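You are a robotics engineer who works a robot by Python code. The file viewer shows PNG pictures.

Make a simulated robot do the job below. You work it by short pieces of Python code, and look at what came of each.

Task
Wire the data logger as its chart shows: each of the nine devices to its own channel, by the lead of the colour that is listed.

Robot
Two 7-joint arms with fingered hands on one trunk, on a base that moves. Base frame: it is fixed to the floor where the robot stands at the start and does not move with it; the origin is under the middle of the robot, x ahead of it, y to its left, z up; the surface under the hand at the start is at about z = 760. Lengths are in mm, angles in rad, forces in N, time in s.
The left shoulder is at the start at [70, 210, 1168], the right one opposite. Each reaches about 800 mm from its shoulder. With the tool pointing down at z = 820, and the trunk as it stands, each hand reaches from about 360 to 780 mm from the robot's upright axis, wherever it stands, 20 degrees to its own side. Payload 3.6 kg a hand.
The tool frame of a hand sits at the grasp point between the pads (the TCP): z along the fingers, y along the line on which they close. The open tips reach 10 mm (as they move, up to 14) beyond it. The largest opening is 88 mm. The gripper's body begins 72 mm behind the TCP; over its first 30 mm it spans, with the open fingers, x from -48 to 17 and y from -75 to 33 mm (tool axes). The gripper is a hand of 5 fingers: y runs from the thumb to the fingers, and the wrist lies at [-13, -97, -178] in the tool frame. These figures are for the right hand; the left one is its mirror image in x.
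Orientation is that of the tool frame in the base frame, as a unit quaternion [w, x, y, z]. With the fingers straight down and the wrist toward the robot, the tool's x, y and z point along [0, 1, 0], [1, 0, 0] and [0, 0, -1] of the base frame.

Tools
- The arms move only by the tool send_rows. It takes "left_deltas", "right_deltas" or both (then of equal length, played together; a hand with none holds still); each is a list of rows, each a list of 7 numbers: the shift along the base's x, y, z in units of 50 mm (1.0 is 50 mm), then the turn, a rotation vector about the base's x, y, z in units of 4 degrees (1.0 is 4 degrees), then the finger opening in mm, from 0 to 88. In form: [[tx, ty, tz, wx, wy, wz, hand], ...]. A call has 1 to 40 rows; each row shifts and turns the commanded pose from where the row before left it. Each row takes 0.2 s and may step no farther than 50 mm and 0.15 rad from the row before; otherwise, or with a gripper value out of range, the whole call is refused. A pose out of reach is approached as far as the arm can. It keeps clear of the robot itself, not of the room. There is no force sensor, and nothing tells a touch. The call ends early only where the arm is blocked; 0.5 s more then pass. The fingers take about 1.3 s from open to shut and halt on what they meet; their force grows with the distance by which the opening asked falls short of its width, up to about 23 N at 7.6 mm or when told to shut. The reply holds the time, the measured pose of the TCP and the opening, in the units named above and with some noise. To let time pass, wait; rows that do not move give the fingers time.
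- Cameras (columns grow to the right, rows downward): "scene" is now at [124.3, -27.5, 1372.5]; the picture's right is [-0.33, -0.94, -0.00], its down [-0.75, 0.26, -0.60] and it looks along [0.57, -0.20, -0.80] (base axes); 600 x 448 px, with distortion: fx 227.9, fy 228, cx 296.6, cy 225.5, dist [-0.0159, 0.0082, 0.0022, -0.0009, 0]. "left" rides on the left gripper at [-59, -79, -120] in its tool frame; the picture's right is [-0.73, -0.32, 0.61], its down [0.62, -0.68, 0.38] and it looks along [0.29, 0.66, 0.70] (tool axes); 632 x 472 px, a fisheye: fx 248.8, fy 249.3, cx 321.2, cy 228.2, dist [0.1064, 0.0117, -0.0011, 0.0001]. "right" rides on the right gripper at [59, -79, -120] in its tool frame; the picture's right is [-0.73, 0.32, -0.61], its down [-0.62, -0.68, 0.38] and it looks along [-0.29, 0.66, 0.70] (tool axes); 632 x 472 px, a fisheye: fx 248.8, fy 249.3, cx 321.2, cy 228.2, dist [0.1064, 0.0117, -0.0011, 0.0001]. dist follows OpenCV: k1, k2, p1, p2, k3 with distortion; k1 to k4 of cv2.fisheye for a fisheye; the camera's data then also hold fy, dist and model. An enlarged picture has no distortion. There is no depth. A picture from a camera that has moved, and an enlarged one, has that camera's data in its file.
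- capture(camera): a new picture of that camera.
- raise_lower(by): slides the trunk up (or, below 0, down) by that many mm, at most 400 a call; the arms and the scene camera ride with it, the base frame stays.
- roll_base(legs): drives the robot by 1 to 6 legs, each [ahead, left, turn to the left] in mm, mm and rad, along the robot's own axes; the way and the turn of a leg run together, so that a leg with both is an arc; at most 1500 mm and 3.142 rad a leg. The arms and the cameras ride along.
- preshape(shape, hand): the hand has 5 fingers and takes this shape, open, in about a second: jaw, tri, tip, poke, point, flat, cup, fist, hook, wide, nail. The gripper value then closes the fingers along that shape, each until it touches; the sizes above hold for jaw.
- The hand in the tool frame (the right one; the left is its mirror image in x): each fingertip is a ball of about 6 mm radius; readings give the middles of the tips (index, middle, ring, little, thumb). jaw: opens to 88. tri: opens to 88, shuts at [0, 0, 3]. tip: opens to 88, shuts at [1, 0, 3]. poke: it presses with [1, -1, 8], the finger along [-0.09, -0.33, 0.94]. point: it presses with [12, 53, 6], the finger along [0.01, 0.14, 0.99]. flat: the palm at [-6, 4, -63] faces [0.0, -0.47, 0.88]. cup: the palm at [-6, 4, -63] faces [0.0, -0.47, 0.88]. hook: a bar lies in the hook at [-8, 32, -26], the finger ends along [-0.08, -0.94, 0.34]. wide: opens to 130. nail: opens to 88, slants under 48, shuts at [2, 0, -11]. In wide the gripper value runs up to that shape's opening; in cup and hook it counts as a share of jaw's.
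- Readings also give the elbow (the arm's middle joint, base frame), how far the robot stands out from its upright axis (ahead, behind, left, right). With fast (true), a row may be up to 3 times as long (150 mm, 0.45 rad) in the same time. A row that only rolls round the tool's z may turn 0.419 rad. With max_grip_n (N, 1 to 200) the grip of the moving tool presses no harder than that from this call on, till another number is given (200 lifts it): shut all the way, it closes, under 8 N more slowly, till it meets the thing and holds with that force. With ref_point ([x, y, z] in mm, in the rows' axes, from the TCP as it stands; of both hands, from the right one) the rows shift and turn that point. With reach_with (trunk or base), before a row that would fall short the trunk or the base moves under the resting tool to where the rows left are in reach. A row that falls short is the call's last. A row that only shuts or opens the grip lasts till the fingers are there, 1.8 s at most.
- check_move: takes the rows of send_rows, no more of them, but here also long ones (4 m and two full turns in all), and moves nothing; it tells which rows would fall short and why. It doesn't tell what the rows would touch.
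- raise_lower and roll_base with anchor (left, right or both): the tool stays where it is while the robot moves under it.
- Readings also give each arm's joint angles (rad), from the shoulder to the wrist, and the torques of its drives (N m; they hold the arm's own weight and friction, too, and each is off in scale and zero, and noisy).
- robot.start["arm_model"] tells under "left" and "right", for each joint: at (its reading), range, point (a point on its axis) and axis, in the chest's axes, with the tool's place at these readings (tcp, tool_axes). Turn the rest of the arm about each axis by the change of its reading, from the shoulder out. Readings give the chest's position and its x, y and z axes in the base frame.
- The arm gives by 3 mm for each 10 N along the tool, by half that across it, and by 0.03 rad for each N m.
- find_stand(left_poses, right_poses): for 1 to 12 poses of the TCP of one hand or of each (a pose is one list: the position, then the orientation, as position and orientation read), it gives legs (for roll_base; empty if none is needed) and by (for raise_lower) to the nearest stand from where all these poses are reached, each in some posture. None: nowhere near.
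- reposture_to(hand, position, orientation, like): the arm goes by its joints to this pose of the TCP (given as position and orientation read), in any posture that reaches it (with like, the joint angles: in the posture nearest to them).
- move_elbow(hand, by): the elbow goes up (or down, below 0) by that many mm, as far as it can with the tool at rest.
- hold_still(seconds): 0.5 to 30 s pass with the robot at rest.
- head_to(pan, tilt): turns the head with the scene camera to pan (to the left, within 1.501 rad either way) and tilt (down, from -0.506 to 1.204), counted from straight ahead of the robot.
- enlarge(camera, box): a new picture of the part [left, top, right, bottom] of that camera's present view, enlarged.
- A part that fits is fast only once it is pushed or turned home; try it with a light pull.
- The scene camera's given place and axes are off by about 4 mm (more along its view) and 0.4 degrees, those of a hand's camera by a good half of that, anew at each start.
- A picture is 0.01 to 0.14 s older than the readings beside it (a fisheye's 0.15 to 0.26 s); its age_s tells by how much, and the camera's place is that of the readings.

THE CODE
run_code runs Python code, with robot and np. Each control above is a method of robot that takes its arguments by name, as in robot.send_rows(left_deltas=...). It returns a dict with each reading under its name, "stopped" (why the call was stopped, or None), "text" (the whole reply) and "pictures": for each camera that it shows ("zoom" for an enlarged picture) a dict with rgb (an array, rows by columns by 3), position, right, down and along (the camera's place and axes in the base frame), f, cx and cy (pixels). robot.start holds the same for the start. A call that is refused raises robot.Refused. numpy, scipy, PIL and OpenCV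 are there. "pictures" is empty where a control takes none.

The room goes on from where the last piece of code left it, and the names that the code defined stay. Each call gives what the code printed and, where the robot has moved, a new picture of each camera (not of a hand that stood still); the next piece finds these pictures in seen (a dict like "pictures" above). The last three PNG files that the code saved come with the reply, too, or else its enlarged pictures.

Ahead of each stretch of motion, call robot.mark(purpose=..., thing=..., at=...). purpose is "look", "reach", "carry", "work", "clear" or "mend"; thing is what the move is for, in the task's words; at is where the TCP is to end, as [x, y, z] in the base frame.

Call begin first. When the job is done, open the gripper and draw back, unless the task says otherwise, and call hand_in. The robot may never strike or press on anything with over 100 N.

Request:
begin()

```text
The code runs in /workdir/runs/start0.
time: 0.0
left_position: [566.8, -77.8, 1101.0]
left_orientation: [-0.001, 0.707, 0.707, 0.0]
left_gripper_width: 87.6
left_shape: jaw
left_fingertips: [[-5.0, 49.3, 1.7], [8.8, 50.1, 3.3], [23.2, 50.1, -0.1], [35.4, 48.6, -15.4], [-0.3, -49.8, 1.1]]
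left_joint angles: [1.906, 0.093, -1.658, 1.403, 1.279, -1.408, 1.349]
left_joint torques: [14.76, 2.05, 4.93, -1.93, -0.35, 0.06, 0.0]
left_elbow: [361.7, 209.0, 1266.6]
right_position: [358.7, -440.9, 1094.4]
right_orientation: [-0.002, 0.707, 0.707, 0.0]
right_gripper_width: 87.7
right_shape: jaw
right_fingertips: [[4.6, 49.2, 1.7], [-8.4, 50.0, 2.8], [-22.5, 50.5, -0.5], [-35.7, 47.6, -15.8], [-0.2, -50.0, 0.9]]
right_joint angles: [-1.143, 1.239, 1.625, 2.199, 1.538, -1.405, 0.3]
right_joint torques: [1.67, 4.26, 4.97, -0.52, -0.12, 0.44, -0.05]
right_elbow: [6.3, -510.5, 1140.1]
trunk travel left (down, up): [-703.0, 237.0]
robot x, y, heading: [-0.6, -3.9, -0.001]
stands out: [631.0, 267.0, 273.0, 571.0]
chest position: [2.9, -1.4, 1171.0]
chest axes: [[1.0, 0.0, -0.0021], [0.0, 1.0, 0.0018], [0.0021, -0.0018, 1.0]]
head pan, tilt: [-0.337, 0.923]
at 0 s; pictures: scene, right, left
```

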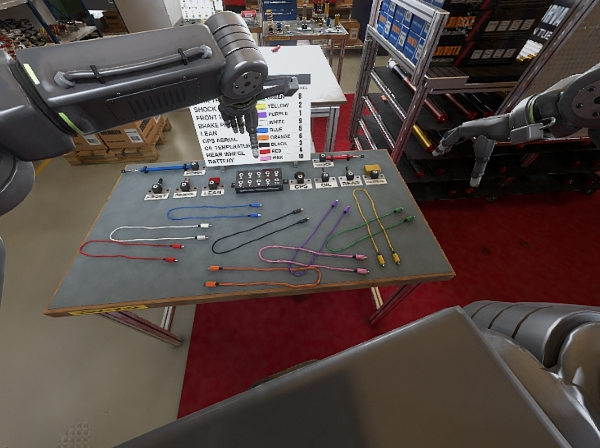

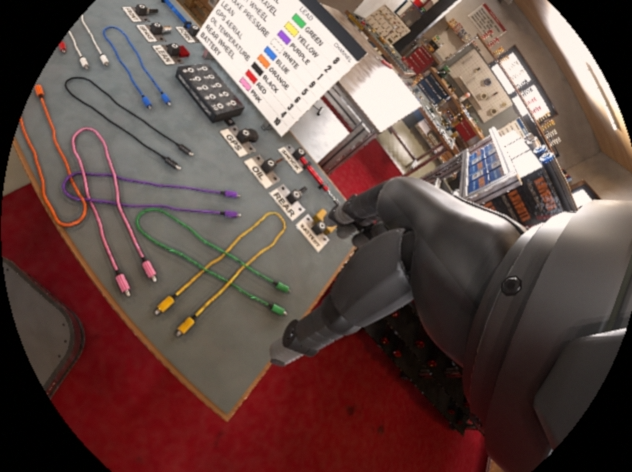

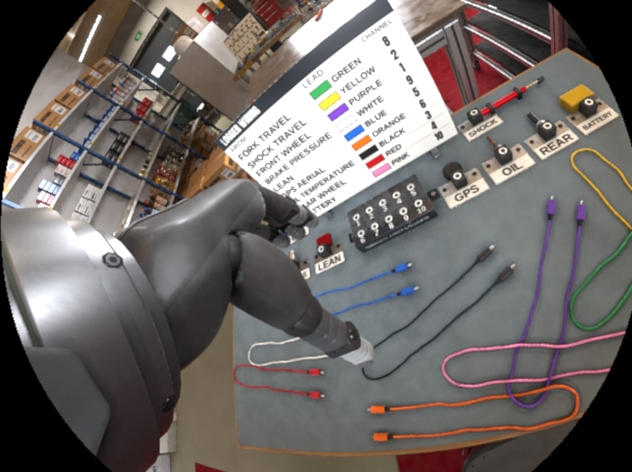

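```python
from PIL import Image
import cv2, json
print(robot.start.keys())
print(robot.start['arm_model'])
for k,v in robot.start['pictures'].items():
    print(k,{a:(b if a!='rgb' else b.shape) for a,b in v.items()})
def sv(p,name):
    Image.fromarray(p['rgb']).save(name)
r=robot.enlarge(camera='left',box=[215,0,475,220]); z1=r['pictures']['zoom']; sv(z1,'a1.png'); print({a:(b if a!='rgb' else b.shape) for a,b in z1.items()})
r=robot.enlarge(camera='scene',box=[110,140,260,252]); z2=r['pictures']['zoom']; sv(z2,'a2.png')
r=robot.enlarge(camera='scene',box=[250,140,400,252]); z3=r['pictures']['zoom']; sv(z3,'a3.png')
```

```text
dict_keys(['stopped', 'text', 'time', 'left_position', 'left_orientation', 'left_gripper_width', 'left_shape', 'left_fingertips', 'left_joint angles', 'left_joint torques', 'left_elbow', 'right_position', 'right_orientation', 'right_gripper_width', 'right_shape', 'right_fingertips', 'right_joint angles', 'right_joint torques', 'right_elbow', 'trunk travel left (down, up)', 'robot x, y, heading', 'stands out', 'chest position', 'chest axes', 'head pan, tilt', 'pictures', 'arm_model'])
{'left': {'at': [1.90503, 0.09268, -1.65894, 1.40412, 1.27985, -1.40831, 1.34949], 'range': [[-1.15192, 2.96706], [-0.40143, 2.56563], [-2.56563, 2.56563], [0.03491, 2.51327], [-2.86234, 2.86234], [-1.41372, 1.41372], [-3.00197, 3.00197]], 'point': [[67.5, 144.5, -4.0], [67.5, 212.4, -4.1], [154.0, 221.0, 26.1], [359.2, 212.1, 95.2], [410.9, 129.9, 105.3], [464.4, -60.8, 106.2], [497.7, -60.9, 62.4]], 'axis': [[0.0, -1.0, 0.0018], [-0.3301, 0.0017, 0.9439], [-0.9399, -0.0932, -0.3285], [0.3211, 0.0859, -0.9431], [-0.2705, 0.9627, -0.0044], [-0.7773, -0.2212, -0.5889], [-0.6042, 0.002, 0.7968]], 'slides': [False, False, False, False, False, False, False], 'tcp': [561.9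, -73.8, -71.3], 'tool_axes': [[-0.0002, 1.0, -0.0026], [1.0, 0.0002, 0.003], [0.003, -0.0026, -1.0]]}, 'right': {'at': [-1.14354, 1.23953, 1.62508, 2.19842, 1.53746, -1.40482, 0.30055], 'range': [[-1.15192, 2.96706], [-0.40143, 2.56563], [-2.56563, 2.56563], [0.03491, 2.51327], [-2.86234, 2.86234], [-1.41372, 1.41372], [-3.00197, 3.00197]], 'point': [[67.5, -140.2, -3.5], [67.5, -208.2, -3.3], [40.3, -295.2, -15.6], [1.2, -507.8, -31.4], [87.7, -508.3, 13.7], [256.1, -450.2, 100.3], [289.3, -450.3, 56.5]], 'axis': [[0.0, -1.0, 0.0018], [-0.4163, 0.0017, 0.9092], [-0.2957, -0.9459, -0.1336], [-0.4624, 0.0193, 0.8865], [0.8503, 0.2932, 0.4371], [0.2359, -0.9547, 0.1814], [0.6045, -0.002, -0.7966]], 'slides': [False, False, False, False, False, False, False], 'tcp': [353.6, -438.1, -77.2], 'tool_axes': [[-0.0001, 1.0, -0.0026], [1.0, 0.0001, 0.0033], [0.0033, -0.0026, -1.0]]}}
scene {'position': array([ 124.3,  -27.5, 1372.5]), 'right': array([-0.3308, -0.9437, -0.001 ]), 'down': array([-0.7537,  0.2649, -0.6015]), 'along': array([ 0.5679, -0.1982, -0.7989]), 'f': 227.9, 'cx': 296.6, 'cy': 225.5, 'fy': 228.0, 'dist': array([-0.0159,  0.0082,  0.0022, -0.0009,  0.    ]), 'model': 'radial', 'age_s': 0.032, 'rgb': (448, 600, 3)}
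right {'position': array([ 279. , -382.8, 1214.9]), 'right': array([ 0.3227, -0.726 ,  0.6074]), 'down': array([-0.6812, -0.6237, -0.3835]), 'along': array([ 0.6572, -0.2899, -0.6957]), 'f': 248.8, 'cx': 321.2, 'cy': 228.2, 'fy': 249.3, 'dist': array([ 1.064e-01,  1.170e-02, -1.100e-03,  1.000e-04]), 'model': 'fisheye', 'age_s': 0.257, 'rgb': (472, 632, 3)}
left {'position': array([ 487.8, -137. , 1221.6]), 'right': array([-0.3249, -0.7254, -0.6068]), 'down': array([-0.6806,  0.6249, -0.3826]), 'along': array([ 0.6567,  0.2885, -0.6968]), 'f': 248.8, 'cx': 321.2, 'cy': 228.2, 'fy': 249.3, 'dist': array([ 1.064e-01,  1.170e-02, -1.100e-03,  1.000e-04]), 'model': 'fisheye', 'age_s': 0.202, 'rgb': (472, 632, 3)}
{'position': array([ 487.8, -137. , 1221.6]), 'right': array([-0.3249, -0.7254, -0.6068]), 'down': array([-0.6806,  0.6249, -0.3826]), 'along': array([ 0.6567,  0.2885, -0.6968]), 'f': 448.4, 'cx': 248.8, 'cy': 606.9, 'age_s': 0.202, 'rgb': (632, 632, 3)}
at 0 s; pictures: a1.png, a2.png, a3.png
```

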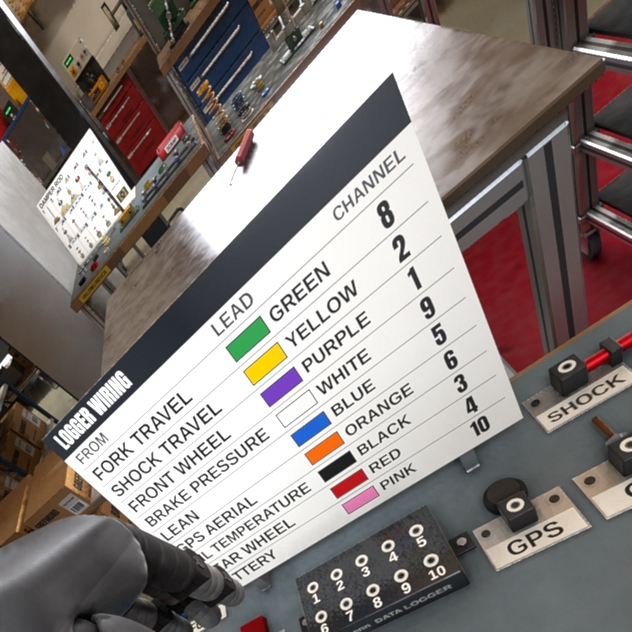

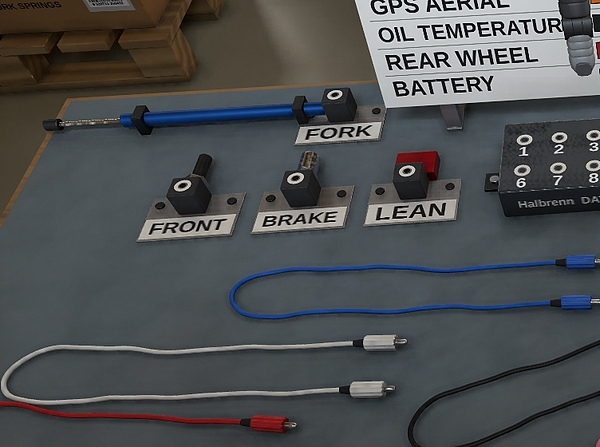

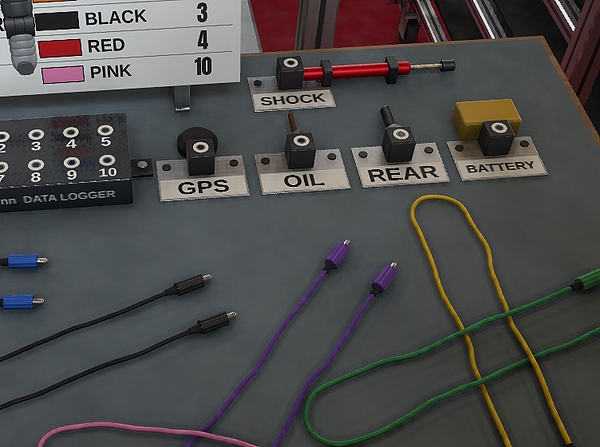

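```python
def zoom(cam,box,name=None):
    r=robot.enlarge(camera=cam,box=[int(b) for b in box]); z=r['pictures']['zoom']
    if name: sv(z,name)
    return z
z4=zoom('scene',[185,70,325,174],'a1.png')
z5=zoom('scene',[220,150,300,210],'a2.png')
z6=zoom('left',[340,160,450,260],'a3.png')
for z in (z4,z5,z6): print({a:(b if a!='rgb' else b.shape) for a,b in z.items()})
```

```text
{'position': array([ 124.3,  -27.5, 1372.5]), 'right': array([-0.3308, -0.9437, -0.001 ]), 'down': array([-0.7537,  0.2649, -0.6015]), 'along': array([ 0.5679, -0.1982, -0.7989]), 'f': 964.1, 'cx': 476.9, 'cy': 665.1, 'age_s': 0.032, 'rgb': (447, 600, 3)}
{'position': array([ 124.3,  -27.5, 1372.5]), 'right': array([-0.3308, -0.9437, -0.001 ]), 'down': array([-0.7537,  0.2649, -0.6015]), 'along': array([ 0.5679, -0.1982, -0.7989]), 'f': 1685.2, 'cx': 571.4, 'cy': 561.1, 'age_s': 0.032, 'rgb': (447, 600, 3)}
{'position': array([ 487.8, -137. , 1221.6]), 'right': array([-0.3249, -0.7254, -0.6068]), 'down': array([-0.6806,  0.6249, -0.3826]), 'along': array([ 0.6567,  0.2885, -0.6968]), 'f': 1302.4, 'cx': -99.0, 'cy': 420.3, 'age_s': 0.202, 'rgb': (632, 632, 3)}
at 0 s; pictures: a1.png, a2.png, a3.png
```

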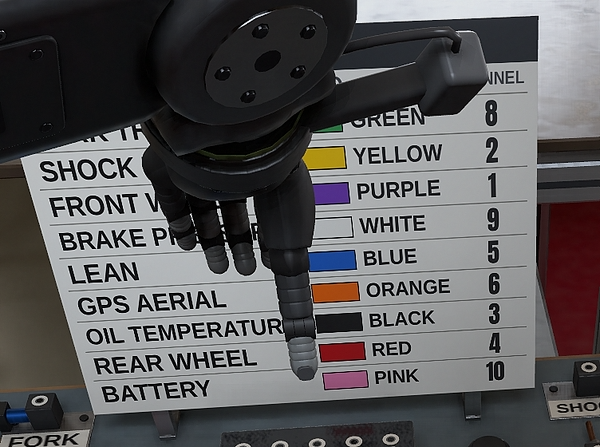

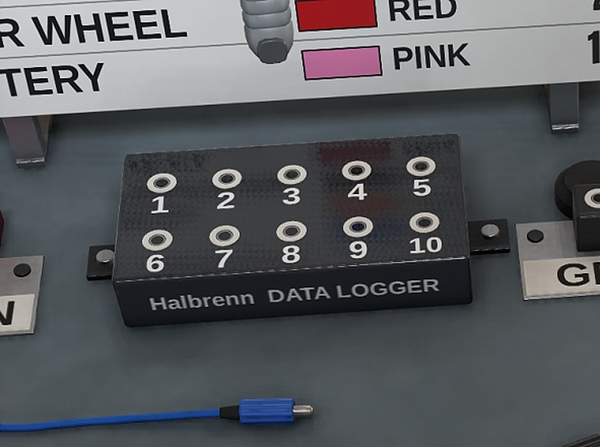

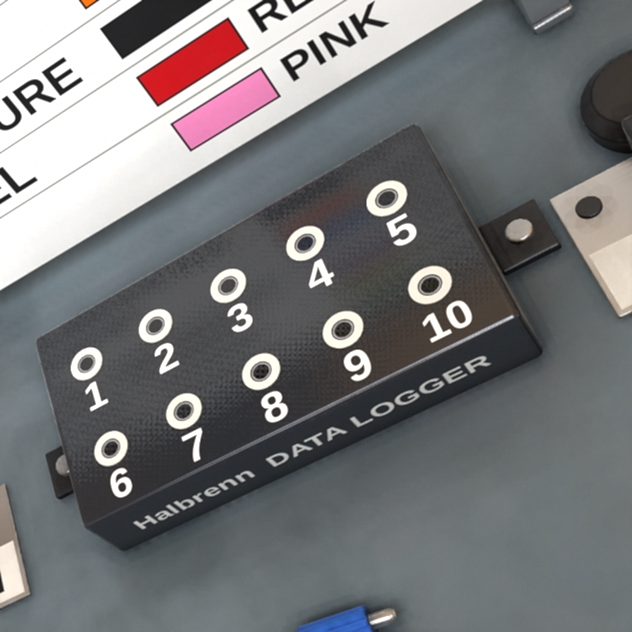

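```python
from scipy.spatial.transform import Rotation as Rot
from scipy.optimize import least_squares
np.set_printoptions(precision=1,suppress=True,linewidth=160)
def camR(p):
    M=np.array([p['right'],p['down'],p['along']],float).T
    U,S,Vt=np.linalg.svd(M); return U@Vt
def Kmat(p): return np.array([[p['f'],0,p['cx']],[0,p.get('fy',p['f']),p['cy']],[0,0,1.]])
def ray(p,uv):
    uv=np.array(uv,float).reshape(-1,1,2); m=p.get('model')
    if m=='fisheye': n=cv2.fisheye.undistortPoints(uv,Kmat(p),np.array(p['dist'],float))
    elif m=='radial': n=cv2.undistortPoints(uv,Kmat(p),np.array(p['dist'],float))
    else: n=(uv-np.array([p['cx'],p['cy']]))/p['f']
    n=n.reshape(-1,2); d=np.c_[n,np.ones(len(n))]@camR(p).T
    d/=np.linalg.norm(d,axis=1)[:,None]
    return d[0] if len(d)==1 else d
def proj(p,P):
    P=np.array(P,float).reshape(-1,3); c=(P-p['position'])@camR(p); m=p.get('model')
    if m=='fisheye':
        r=np.hypot(c[:,0],c[:,1]); th=np.arctan2(r,c[:,2]); k=p['dist']
        td=th*(1+k[0]*th**2+k[1]*th**4+k[2]*th**6+k[3]*th**8)
        uv=np.c_[p['f']*td*c[:,0]/np.maximum(r,1e-9)+p['cx'],p['fy']*td*c[:,1]/np.maximum(r,1e-9)+p['cy']]
    elif m=='radial': uv=cv2.projectPoints(c,np.zeros(3),np.zeros(3),Kmat(p),np.array(p['dist'],float))[0].reshape(-1,2)
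    else: uv=c[:,:2]/c[:,2:]*p['f']+np.array([p['cx'],p['cy']])
    return uv[0] if len(uv)==1 else uv
def onz(p,uv,z):
    d=ray(p,uv); o=np.array(p['position'],float)
    if d.ndim==1: return o+d*(z-o[2])/d[2]
    return o+d*((z-o[2])/d[:,2])[:,None]
def tri(*obs):
    A=np.zeros((3,3));b=np.zeros(3);L=[]
    for p,uv in obs:
        d=ray(p,uv);M=np.eye(3)-np.outer(d,d);A+=M;b+=M@p['position'];L.append((M,np.array(p['position'])))
    X=np.linalg.solve(A,b); return X,[round(float(np.linalg.norm(M@(X-o))),1) for M,o in L]
s5=[(161,183),(226,178),(291,174),(356,170),(421,166),(156,240),(224,236),(291,231),(358,226),(425,222)]
s6=[(86,363),(155,326),(228,286),(305,243),(386,198),(110,448),(184,411),(260,371),(343,329),(429,285)]
for i,(a,b) in enumerate(zip(s5,s6)): print(i+1,*tri((z5,a),(z6,b)))
S0=robot.start['pictures']
def ortho(p,xr,yr,z,s=1.0):
    xs=np.arange(xr[1],xr[0],-1/s); ys=np.arange(yr[1],yr[0],-1/s)
    X,Y=np.meshgrid(xs,ys,indexing='ij'); uv=proj(p,np.c_[X.ravel(),Y.ravel(),np.full(X.size,z)]).astype(np.float32)
    return cv2.remap(p['rgb'],uv[:,0].reshape(X.shape),uv[:,1].reshape(X.shape),cv2.INTER_CUBIC)
for uv in [(44,314),(454,275),(388,150),(125,165)]: print(onz(S0['scene'],uv,760))
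z7=zoom('scene',[70,215,230,310],'a1.png')
z8=zoom('scene',[195,190,355,310],'a2.png')
z9=zoom('scene',[300,175,430,285],'a3.png')
```

```text
1 [847.9 -49.9 787.8] [3.0, 3.0]
2 [839.7 -83.  787.8] [2.6, 2.6]
3 [ 833.6 -116.4  785.6] [2.3, 2.3]
4 [ 828.1 -150.2  782.9] [2.1, 2.1]
5 [ 822.1 -184.2  780.6] [2.0, 2.0]
6 [804.1 -39.2 788.6] [2.7, 2.7]
7 [797.  -72.6 786.9] [2.5, 2.5]
8 [ 790.5 -105.8  785.6] [2.4, 2.4]
9 [ 782.9 -139.5  784.9] [2.0, 2.0]
10 [ 776.  -173.1  783.2] [2.1, 2.1]
[507.3 538.4 760. ]
[ 238.8 -552.3  760. ]
[ 826.1 -710.6  760. ]
[1106.6  401.1  760. ]
at 0 s; pictures: a1.png, a2.png, a3.png
```

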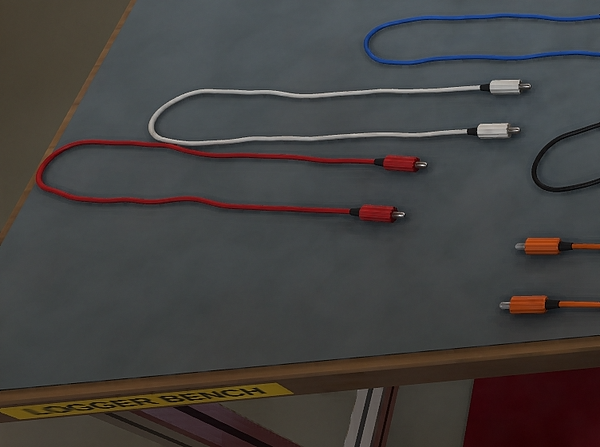

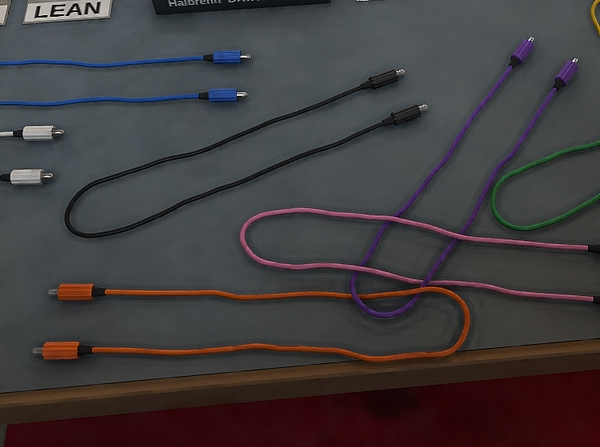

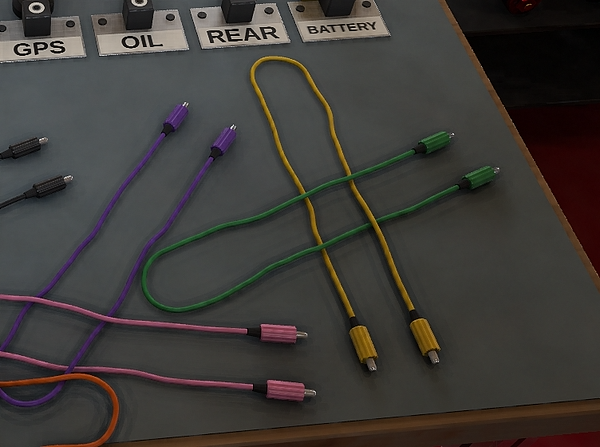

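```python
from PIL import ImageDraw
def mosaic(zs,xr,yr,z,s=1.0):
    xs=np.arange(xr[1],xr[0],-1/s); ys=np.arange(yr[1],yr[0],-1/s)
    X,Y=np.meshgrid(xs,ys,indexing='ij'); P=np.c_[X.ravel(),Y.ravel(),np.full(X.size,z)]
    out=np.zeros(X.shape+(3,),np.float32); W=np.zeros(X.shape,np.float32)
    for p in zs:
        uv=proj(p,P).astype(np.float32); u=uv[:,0].reshape(X.shape); v=uv[:,1].reshape(X.shape)
        h,w=p['rgb'].shape[:2]
        m=np.clip(np.minimum(np.minimum(u,w-1-u),np.minimum(v,h-1-v)),0,30)**2
        m=m*(((P-p['position'])@p['along'])>0).reshape(X.shape)
        out+=cv2.remap(p['rgb'],u,v,cv2.INTER_LINEAR)*m[...,None]; W+=m
    return (out/np.maximum(W,1e-6)[...,None]).astype(np.uint8)
def grid(img,xr,yr,s,step=100,gain=1.0):
    im=Image.fromarray(np.clip(img*gain,0,255).astype(np.uint8)); d=ImageDraw.Draw(im,'RGBA')
    for x in range(int(np.ceil(xr[0]/step))*step,int(xr[1]),step):
        r=(xr[1]-x)*s; d.line([(0,r),(im.width,r)],fill=(255,255,255,60)); d.text((2,r),str(x),fill=(255,255,0))
    for y in range(int(np.ceil(yr[0]/step))*step,int(yr[1]),step):
        c=(yr[1]-y)*s; d.line([(c,0),(c,im.height)],fill=(255,255,255,60)); d.text((c+2,2),str(y),fill=(255,255,0))
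    return im
ZS0=[]
for y0 in (135,200,255):
    for x0 in (40,125,210,295,370):
        ZS0.append(zoom('scene',[x0,y0,x0+100,y0+75]))
xr=(220,1120);yr=(-740,560)
grid(mosaic(ZS0,xr,yr,760,1.0),xr,yr,1.0,gain=1.5).save('a1.png')
```

```text
at 0 s; pictures: a1.png
```

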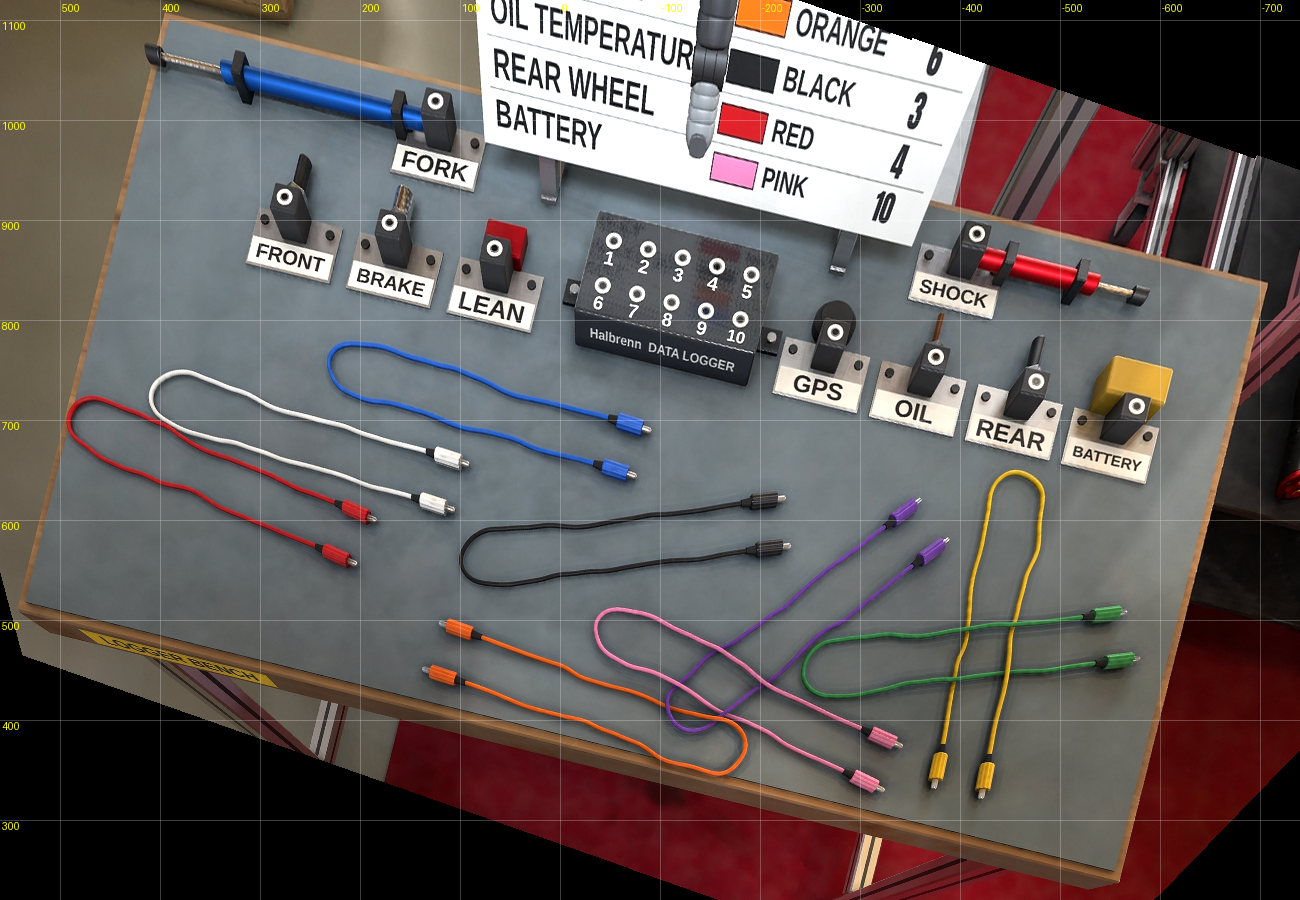

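```python
za=zoom('left',[465,235,530,300],'a1.png')
zb=zoom('left',[485,315,595,425],'a2.png')
zc=zoom('right',[130,200,300,345],'a3.png')
```

```text
at 0 s; pictures: a1.png, a2.png, a3.png
```

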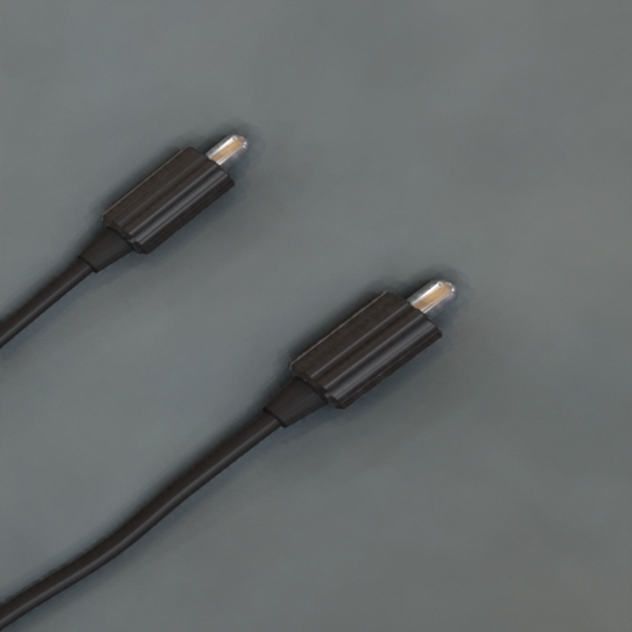

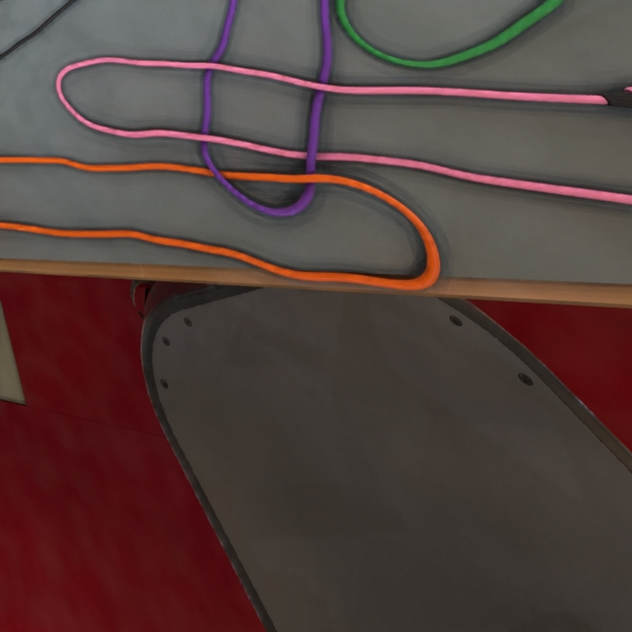

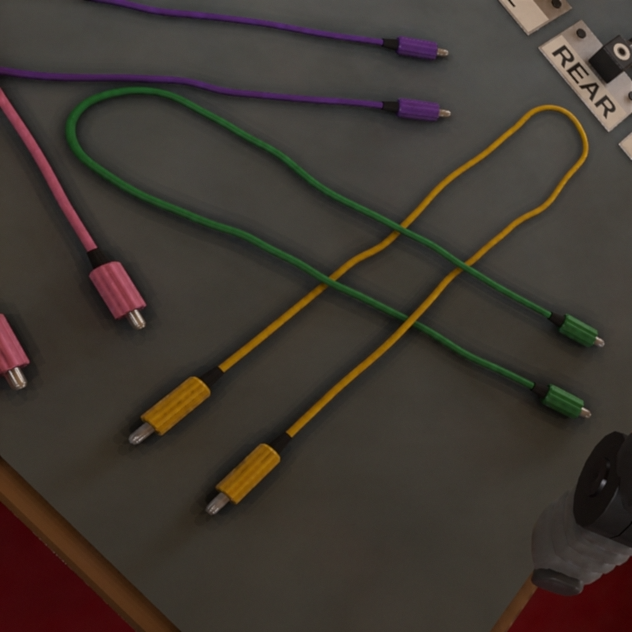

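```python
zd=zoom('right',[0,200,260,460],'a1.png')
ze=zoom('scene',[60,240,460,448],'a2.png')
zf=zoom('scene',[420,70,600,204],'a3.png')
```

```text
at 0 s; pictures: a1.png, a2.png, a3.png
```

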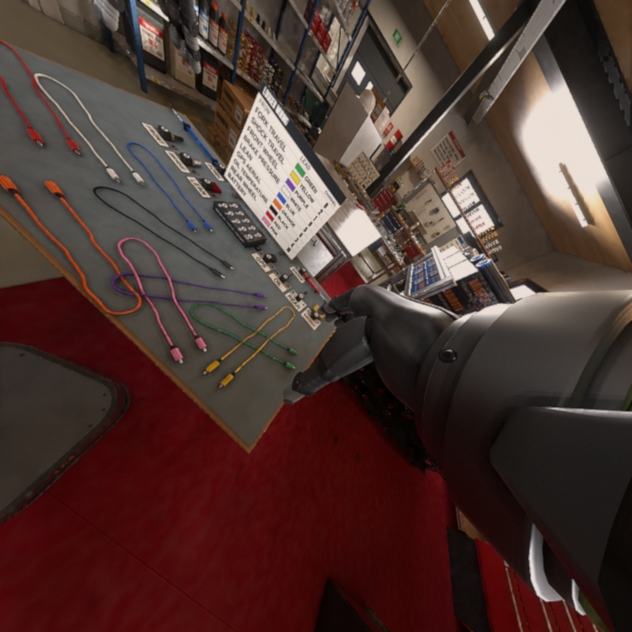

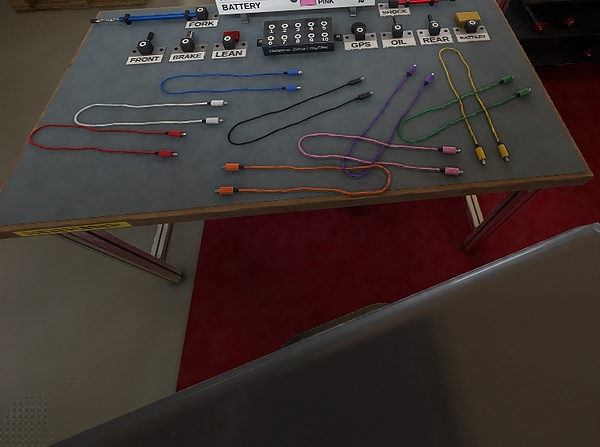

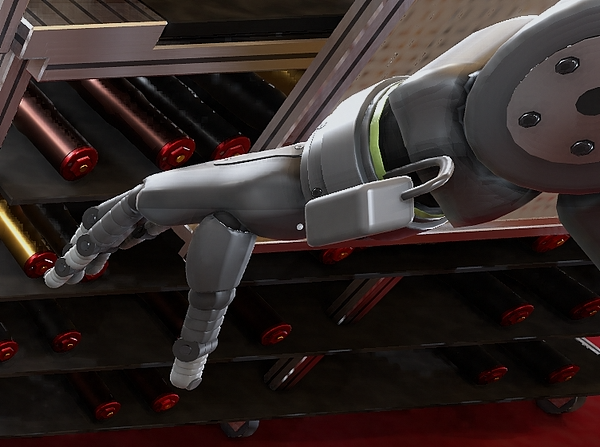

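```python
TH=np.radians(-13.9)
Wv=np.array([np.cos(TH),np.sin(TH),0]);Uv=np.array([-np.sin(TH),np.cos(TH),0]);Zv=np.array([0,0,1.])
RT=np.c_[Wv,Uv,Zv]
def T(P): return np.array(P)@RT      # base -> table (w,u,z)
def B(P): return np.array(P)@RT.T
print('legs',T(onz(ze,(178,277),0)),T(onz(ze,(467,247),0)))
for zz in (1200,1230,1260): print('chest edge',onz(S0['scene'],[(115,445),(300,372),(460,305)],zz).tolist())
for zz in (150,250,350): print('base',onz(zb,[(143,340),(200,288),(460,300),(631,455),(270,630)],zz).round(0).tolist(), onz(ze,[(283,343),(385,304)],zz).round(0).tolist())
print('chart top right',tri((z1,(394,73)),(z4,(538,16))))
print('chart bottom right',tri((z1,(523,421)),(z4,(535,388))))
print(T(tri((z1,(394,73)),(z4,(538,16)))[0]),T(tri((z1,(523,421)),(z4,(535,388)))[0]))
print(T(onz(z4,(91,414),785)))
g=lambda z,k:np.clip(z['rgb'].astype(float)*k,0,255).astype(np.uint8)
Image.fromarray(g(ze,2.2)).save('a1.png')
zg=zoom('right',[0,270,110,420]);Image.fromarray(g(zg,1.6)).save('a2.png')
zh=zoom('left',[480,370,600,472]);Image.fromarray(g(zh,1.6)).save('a3.png')
```

```text
legs [425.6 622.6   0. ] [ 427.3 -457.5    0. ]
chest edge [[137.89446740133164, 73.6188125427894, 1200.0], [135.6575299556986, -33.65665540501151, 1200.0], [135.4808398285653, -161.97494832102888, 1200.0]]
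chest edge [[135.53021220110006, 56.03293210056515, 1230.0], [133.68230735470755, -32.585932725879076, 1230.0], [133.53634594533656, -138.5880007869369, 1230.0]]
chest edge [[133.16595700086845, 38.44705165834091, 1260.0], [131.7070847537165, -31.515210046746642, 1260.0], [131.59185206210782, -115.20105325284491, 1260.0]]
base [[163.0, 211.0, 150.0], [200.0, 77.0, 150.0], [133.0, -213.0, 150.0], [13.0, -231.0, 150.0], [-80.0, 249.0, 150.0]] [[229.0, 159.0, 150.0], [222.0, -162.0, 150.0]]
base [[194.0, 179.0, 250.0], [227.0, 57.0, 250.0], [166.0, -206.0, 250.0], [57.0, -222.0, 250.0], [-27.0, 213.0, 250.0]] [[221.0, 144.0, 250.0], [214.0, -151.0, 250.0]]
base [[224.0, 146.0, 350.0], [254.0, 37.0, 350.0], [199.0, -199.0, 350.0], [101.0, -213.0, 350.0], [26.0, 177.0, 350.0]] [[212.0, 129.0, 350.0], [206.0, -140.0, 350.0]]
chart top right (array([ 885. , -340.4, 1091.1]), [3.1, 3.1])
chart bottom right (array([ 846.8, -339.2,  780.7]), [1.3, 1.3])
[ 940.8 -117.8 1091.1] [ 903.5 -125.8  780.7]
[899.7 298.5 785. ]
at 0 s; pictures: a1.png, a2.png, a3.png
```

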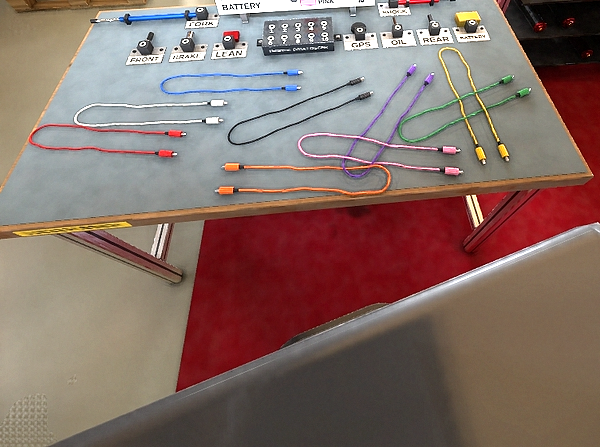

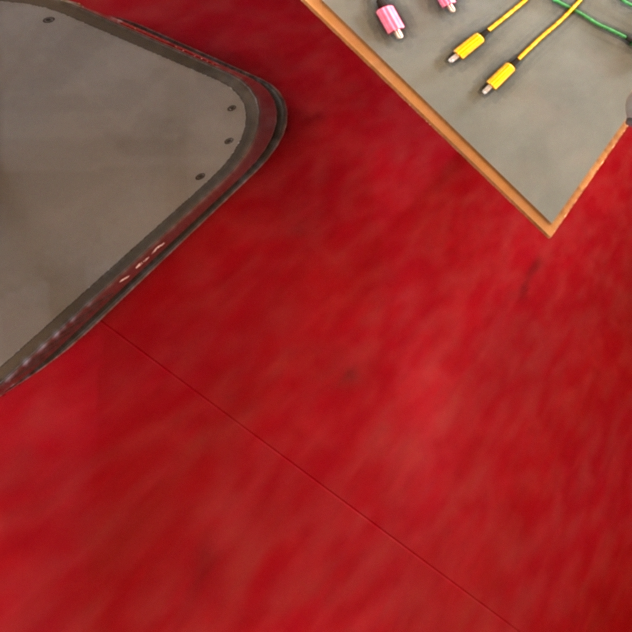

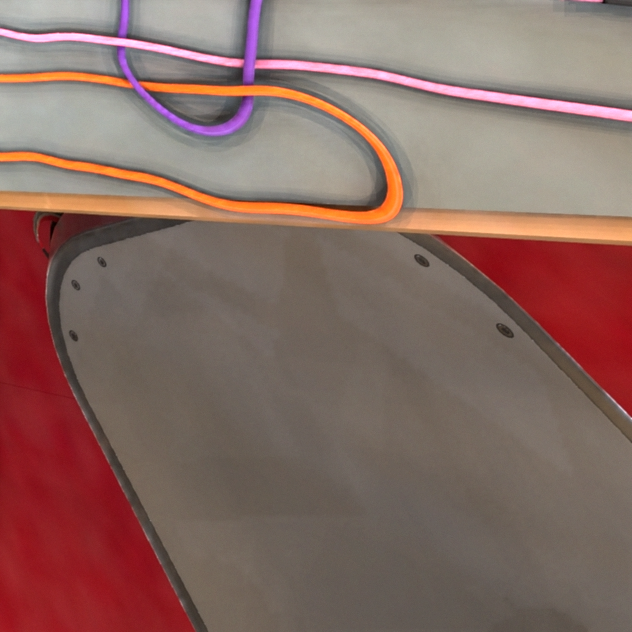

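```python
robot.mark(purpose='reach',thing='lead plug (fingertip pinch)',at=[567,-78,1101])
r=robot.preshape(shape='tip',hand='left'); print(r['text'])
zi=zoom('scene',[195,70,300,170],'a1.png')
zj=zoom('right',[0,0,130,130],'a2.png')
```

```text
time: 0.9
left_position: [566.5, -77.4, 1101.5]
left_orientation: [-0.001, 0.707, 0.707, 0.0]
left_gripper_width: 88.2
left_shape: tip
left_fingertips: [[-0.6, 49.3, 2.7], [7.8, -3.0, -34.3], [21.2, -5.6, -42.5], [31.5, -7.4, -47.2], [-0.3, -49.8, 1.1]]
left_joint angles: [1.906, 0.094, -1.658, 1.405, 1.281, -1.41, 1.349]
left_joint torques: [14.64, 1.6, 4.89, -2.11, -0.34, 0.09, -0.01]
left_elbow: [360.5, 209.8, 1267.4]
right_position: [359.2, -440.8, 1094.7]
right_orientation: [-0.002, 0.707, 0.707, 0.0]
right_gripper_width: 87.7
right_shape: jaw
right_fingertips: [[4.6, 49.2, 1.7], [-8.4, 50.0, 2.8], [-22.5, 50.5, -0.5], [-35.7, 47.6, -15.8], [-0.2, -50.0, 0.9]]
right_joint angles: [-1.143, 1.243, 1.625, 2.196, 1.538, -1.407, 0.302]
right_joint torques: [1.63, 4.48, 4.92, -0.47, -0.13, 0.49, -0.06]
right_elbow: [4.6, -510.1, 1140.9]
trunk travel left (down, up): [-703.0, 237.0]
robot x, y, heading: [-0.6, -3.9, -0.001]
stands out: [623.0, 267.0, 273.0, 571.0]
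chest position: [2.8, -1.4, 1171.0]
chest axes: [[1.0, 0.0, -0.0021], [0.0, 1.0, 0.0018], [0.0021, -0.0018, 1.0]]
head pan, tilt: [-0.337, 0.923]
at 1 s; pictures: scene, a1.png, a2.png
```

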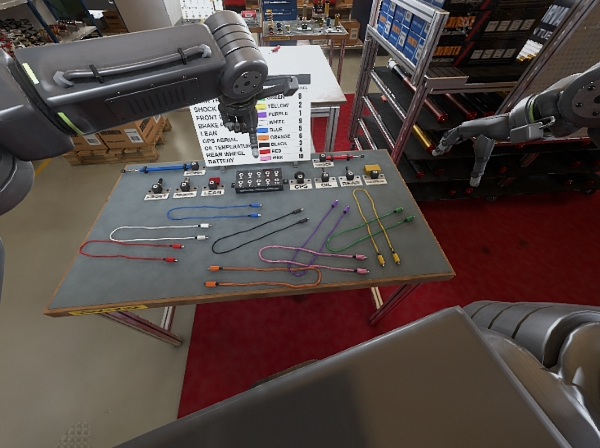

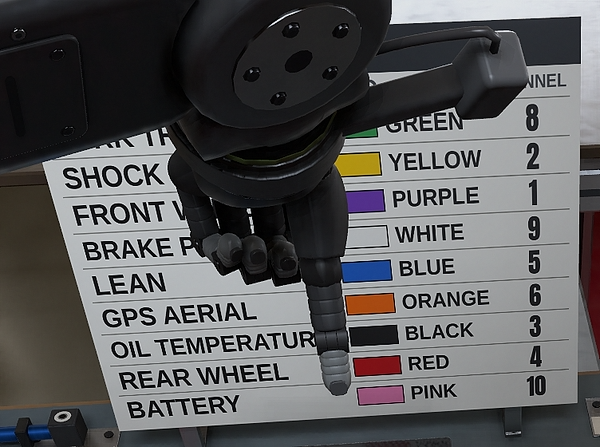

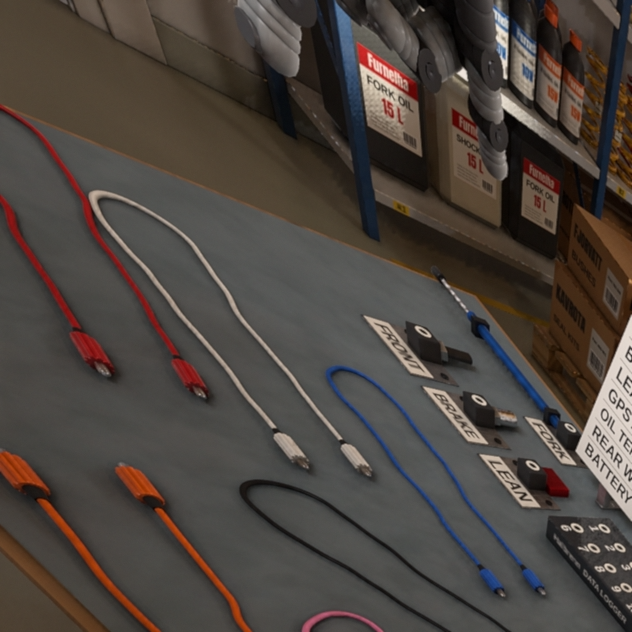

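```python
AM=robot.start['arm_model']
def rv(v): return Rot.from_rotvec(v).as_matrix()
def rod(k,t):
    K=np.array([[0,-k[2],k[1]],[k[2],0,-k[0]],[-k[1],k[0],0]]); return np.eye(3)+np.sin(t)*K+(1-np.cos(t))*K@K
ARM={}
for h in AM:
    m=AM[h]; ax=np.array(m['axis']); ax/=np.linalg.norm(ax,axis=1)[:,None]
    U,S_,Vt=np.linalg.svd(np.array(m['tool_axes']).T)
    ARM[h]=dict(at=np.array(m['at']),lo=np.array(m['range'])[:,0],hi=np.array(m['range'])[:,1],pt=np.array(m['point']),ax=ax,tcp=np.array(m['tcp']),R=U@Vt)
def fk(h,q):
    m=ARM[h]; R=np.eye(3); t=np.zeros(3); pts=[];axs=[]
    for i in range(7):
        pts.append(R@m['pt'][i]+t); axs.append(R@m['ax'][i])
        Ri=rod(m['ax'][i],q[i]-m['at'][i]); t=t+R@(m['pt'][i]-Ri@m['pt'][i]); R=R@Ri
    return R@m['tcp']+t,R@m['R'],np.array(pts),np.array(axs)
def ik(h,p,R,q0,it=60,center=0.0):
    m=ARM[h]; q=np.array(q0,float); mid=(m['lo']+m['hi'])/2; half=(m['hi']-m['lo'])/2
    for k in range(it):
        pp,RR,pts,axs=fk(h,q)
        e=np.r_[(p-pp)/300,Rot.from_matrix(R@RR.T).as_rotvec()]
        if np.linalg.norm(e)<1e-4 and (center==0 or k>25): break
        J=np.r_[np.cross(axs,pp-pts).T/300,axs.T]
        Ji=J.T@np.linalg.inv(J@J.T+1e-3*np.eye(6)); dq=Ji@e
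        if center and k<it-10:
            s=(q-mid)/half; dq+=(np.eye(7)-Ji@J)@(-center*s**7/half)
        n=np.abs(dq).max()
        if n>0.4: dq*=0.4/n
        q=np.clip(q+dq,m['lo'],m['hi'])
    pp,RR,pts,axs=fk(h,q)
    return q,np.linalg.norm(p-pp)+300*np.linalg.norm(Rot.from_matrix(R@RR.T).as_rotvec()),pts
print('upper',np.linalg.norm(ARM['left']['pt'][3]-ARM['left']['pt'][1]),'fore',np.linalg.norm(ARM['left']['pt'][5]-ARM['left']['pt'][3]))
def Rz(a): return rod(np.array([0,0,1.]),np.radians(a))
def az(a): return np.array([np.cos(np.radians(a)),np.sin(np.radians(a)),0])
SG={'left':1,'right':-1}
def Rpick(h,phi,beta):
    p=az(phi); b=np.radians(beta); z=np.sin(b)*p-np.cos(b)*Zv; y=az(phi+90*SG[h]); return np.c_[np.cross(y,z),y,z]
def Rins(h,psi,alpha):
    a=np.radians(alpha); y=az(psi); z=np.sin(a)*az(psi+90*SG[h])-np.cos(a)*Zv; return np.c_[np.cross(y,z),y,z]
print(Rpick('left',-90,38).T@az(-90)*100,Rins('left',-50,52).T@(-Zv)*100)
# sockets from the map (z=760 map -> real height)
def frommap(c,r,z):
    P=np.array([1120-r,560-c,760.]); o=S0['scene']['position']; return o+(P-o)*(z-o[2])/(760-o[2])
DEV={'FORK':(435,101),'FRONT':(284,197),'BRAKE':(389,222),'LEAN':(494,248),'GPS':(835,332),'OIL':(935,356),'REAR':(1036,381),'BATTERY':(1136,406),'SHOCK':(977,233)}
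SOCK={k:frommap(*v,788) for k,v in DEV.items()}
for i,v in enumerate([(613,240),(648,249),(682,257),(716,266),(751,274),(602,285),(637,293),(671,302),(705,311),(740,319)]): SOCK[i+1]=frommap(*v,788)
for k in SOCK: print(k,SOCK[k],T(SOCK[k]))
PL={'red':[((343,509),(376,519)),((322,552),(356,563))],'white':[((434,454),(468,464)),((419,500),(454,510))],'blue':[((616,421),(651,429)),((602,467),(636,475))],
'black':[((750,502),(785,498)),((755,550),(790,546))],'purple':[((893,519),(921,499)),((921,560),(949,539))],'green':[((1092,616),(1127,611)),((1104,663),(1139,658))],
'yellow':[((941,753),(934,789)),((988,762),(981,798))],'pink':[((870,734),(903,745)),((852,776),(885,790))],'orange':[((473,632),(439,623)),((456,678),(422,669))]}
PLUG={}
for k,v in PL.items():
    for i,(a,b) in enumerate(v):
        a=frommap(*a,767.5);b=frommap(*b,767.5);d=(b-a)/np.linalg.norm(b-a); c=a+13*d
        PLUG[k,i]=(c,np.degrees(np.arctan2(d[1],d[0]))); print(k,i,c,T(c),round(PLUG[k,i][1]+13.9))
```

```text
upper 308.1387187615344 fore 292.6814821610687
[-78.8   0.   61.6] [-78.8   0.   61.6]
FORK [978.1 118.  788. ] [921.1 349.5 788. ]
FRONT [886.5 262.1 788. ] [797.6 467.4 788. ]
BRAKE [862.6 161.9 788. ] [798.5 364.4 788. ]
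LEAN [837.8  61.7 788. ] [798.5 261.2 788. ]
GPS [ 757.7 -263.7  788. ] [798.8 -74.  788. ]
OIL [ 734.8 -359.1  788. ] [ 799.5 -172.1  788. ]
REAR [ 710.9 -455.5  788. ] [ 799.5 -271.4  788. ]
BATTERY [ 687.  -550.9  788. ] [ 799.3 -369.7  788. ]
SHOCK [ 852.1 -399.2  788. ] [ 923.1 -182.8  788. ]
1 [845.5 -51.8 788. ] [833.1 152.8 788. ]
2 [836.9 -85.2 788. ] [832.8 118.3 788. ]
3 [ 829.2 -117.7  788. ] [833.2  85.  788. ]
4 [ 820.6 -150.1  788. ] [832.7  51.4 788. ]
5 [ 813.  -183.5  788. ] [833.3  17.2 788. ]
6 [802.5 -41.3 788. ] [788.9 152.7 788. ]
7 [794.9 -74.7 788. ] [789.6 118.4 788. ]
8 [ 786.3 -107.2  788. ] [789.   84.8 788. ]
9 [ 777.7 -139.6  788. ] [788.5  51.3 788. ]
10 [ 770.1 -173.   788. ] [789.1  17.  788. ]
red 0 [601.3 201.6 767.5] [535.2 340.1 767.5] -93
red 1 [558.6 222.4 767.5] [488.8 350.1 767.5] -94
white 0 [655.7 111.6 767.5] [609.7 265.9 767.5] -92
white 1 [610.4 126.4 767.5] [562.1 269.4 767.5] -92
blue 0 [689.1 -68.3 767.5] [685.3  99.2 767.5] -89
blue 1 [643.5 -54.5 767.5] [637.8 101.7 767.5] -89
black 0 [ 613.4 -200.9  767.5] [643.7 -47.7 767.5] -70
black 1 [ 566.  -205.9  767.5] [598.9 -63.9 767.5] -70
purple 0 [ 602.7 -339.8  767.5] [ 666.7 -185.1  767.5] -41
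purple 1 [ 562.5 -367.3  767.5] [ 634.2 -221.4  767.5] -39
green 0 [ 501.2 -538.7  767.5] [ 615.9 -402.5  767.5] -68
green 1 [ 454.8 -550.5  767.5] [ 573.7 -425.2  767.5] -68
yellow 0 [ 351.3 -374.2  767.5] [ 430.9 -278.8  767.5] 183
yellow 1 [ 342.4 -420.6  767.5] [ 433.4 -326.   767.5] 183
pink 0 [ 378.7 -318.9  767.5] [ 444.2 -218.6  767.5] -95
pink 1 [ 336.2 -300.7  767.5] [ 398.6 -211.1  767.5] -99
orange 0 [486.9  98.2 767.5] [449.  212.3 767.5] 89
orange 1 [441.4 115.  767.5] [400.9 217.6 767.5] 89
at 1 s; pictures: none, as the robot has not moved
```

```python
import time
def chest(stand):
    w,u,hd,z=stand; return B([w,u,z]),Rz(hd-13.9)
SEEDS={'left':[[1.0,0.5,-0.8,1.4,0.3,-0.3,0.5],[0.6,0.8,-0.8,1.8,-0.5,0.5,0.],[1.2,0.6,-1.4,1.4,1.3,-0.8,1.0],[0.8,0.6,-1.0,1.6,-1.5,0.6,2.0]]}
SEEDS['right']=[[s[0],s[1],-s[2],s[3],-s[4],s[5],-s[6]] for s in SEEDS['left']]
def margin(h,q):
    m=ARM[h]; return np.minimum(q-m['lo'],m['hi']-q)
def best(h,P,R,stand,seeds=None):
    c,C=chest(stand); p=C.T@(P-c); Rc=C.T@R; out=None
    for s in (seeds or SEEDS[h]):
        q,e,pts=ik(h,p,Rc,s,it=45,center=0.15)
        sc=margin(h,q).min() if e<1 else -e/100
        if out is None or sc>out[0]: out=(sc,q,pts)
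    return out
t=time.time()
print('right axes',ARM['right']['ax'].round(2).tolist())
for stand in [(170,0,0,1100),(170,0,0,1200),(170,-200,0,1150),(170,200,0,1150)]:
    print(stand)
    s=''
    for (k,i),(c,phi) in PLUG.items():
        if i==1: continue
        h='right' if k in('orange','yellow') else 'left'
        s+=f"{k}:{best(h,c,Rpick(h,phi,38),stand)[0]:.2f} "
    print(s); s=''
    for k in ['FORK','FRONT','LEAN',1,5,'GPS','REAR','BATTERY','SHOCK']:
        s+=f"{k}:{best('left',SOCK[k]+[0,0,20],Rins('left',-50-13.9,52),stand)[0]:.2f}/{best('right',SOCK[k]+[0,0,20],Rins('right',50-13.9,52),stand)[0]:.2f} "
    print(s)
print(time.time()-t)
```

```text
right axes [[0.0, -1.0, 0.0], [-0.42, 0.0, 0.91], [-0.3, -0.95, -0.13], [-0.46, 0.02, 0.89], [0.85, 0.29, 0.44], [0.24, -0.95, 0.18], [0.6, -0.0, -0.8]]
(170, 0, 0, 1100)
red:0.55 white:0.57 blue:0.63 black:0.26 purple:-0.17 green:-2.29 yellow:0.00 pink:0.23 orange:0.16 
FORK:0.89/-6.00 FRONT:1.11/-7.48 LEAN:0.67/-3.56 1:0.54/-0.66 5:0.41/0.26 GPS:0.30/0.34 REAR:-4.23/0.60 BATTERY:-4.96/0.86 SHOCK:-2.00/0.70 
(170, 0, 0, 1200)
red:0.82 white:0.84 blue:0.91 black:0.40 purple:0.05 green:-2.99 yellow:0.02 pink:0.34 orange:0.21 
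FORK:0.33/-6.29 FRONT:1.09/-7.97 LEAN:0.80/-3.54 1:0.68/-1.97 5:0.50/0.18 GPS:0.26/0.45 REAR:-3.87/0.84 BATTERY:-6.03/1.08 SHOCK:-2.16/0.55 
(170, -200, 0, 1150)
red:0.37 white:0.61 blue:0.98 black:0.50 purple:0.24 green:0.14 yellow:-1.84 pink:0.19 orange:-2.19 
FORK:-0.91/-9.77 FRONT:-0.67/-10.88 LEAN:1.15/-7.50 1:1.02/-5.80 5:0.71/-3.19 GPS:0.46/0.05 REAR:0.34/0.48 BATTERY:-1.08/0.54 SHOCK:-0.02/-0.31 
(170, 200, 0, 1150)
red:0.32 white:0.52 blue:0.66 black:0.17 purple:-5.11 green:-8.53 yellow:-0.68 pink:-2.21 orange:0.18 
FORK:0.69/-2.50 FRONT:0.73/-4.71 LEAN:0.38/0.17 1:0.36/0.39 5:-0.80/0.62 GPS:-2.30/0.72 REAR:-7.32/1.12 BATTERY:-9.14/0.76 SHOCK:-5.29/0.55 
3.970700740814209
at 1 s; pictures: none, as the robot has not moved
```

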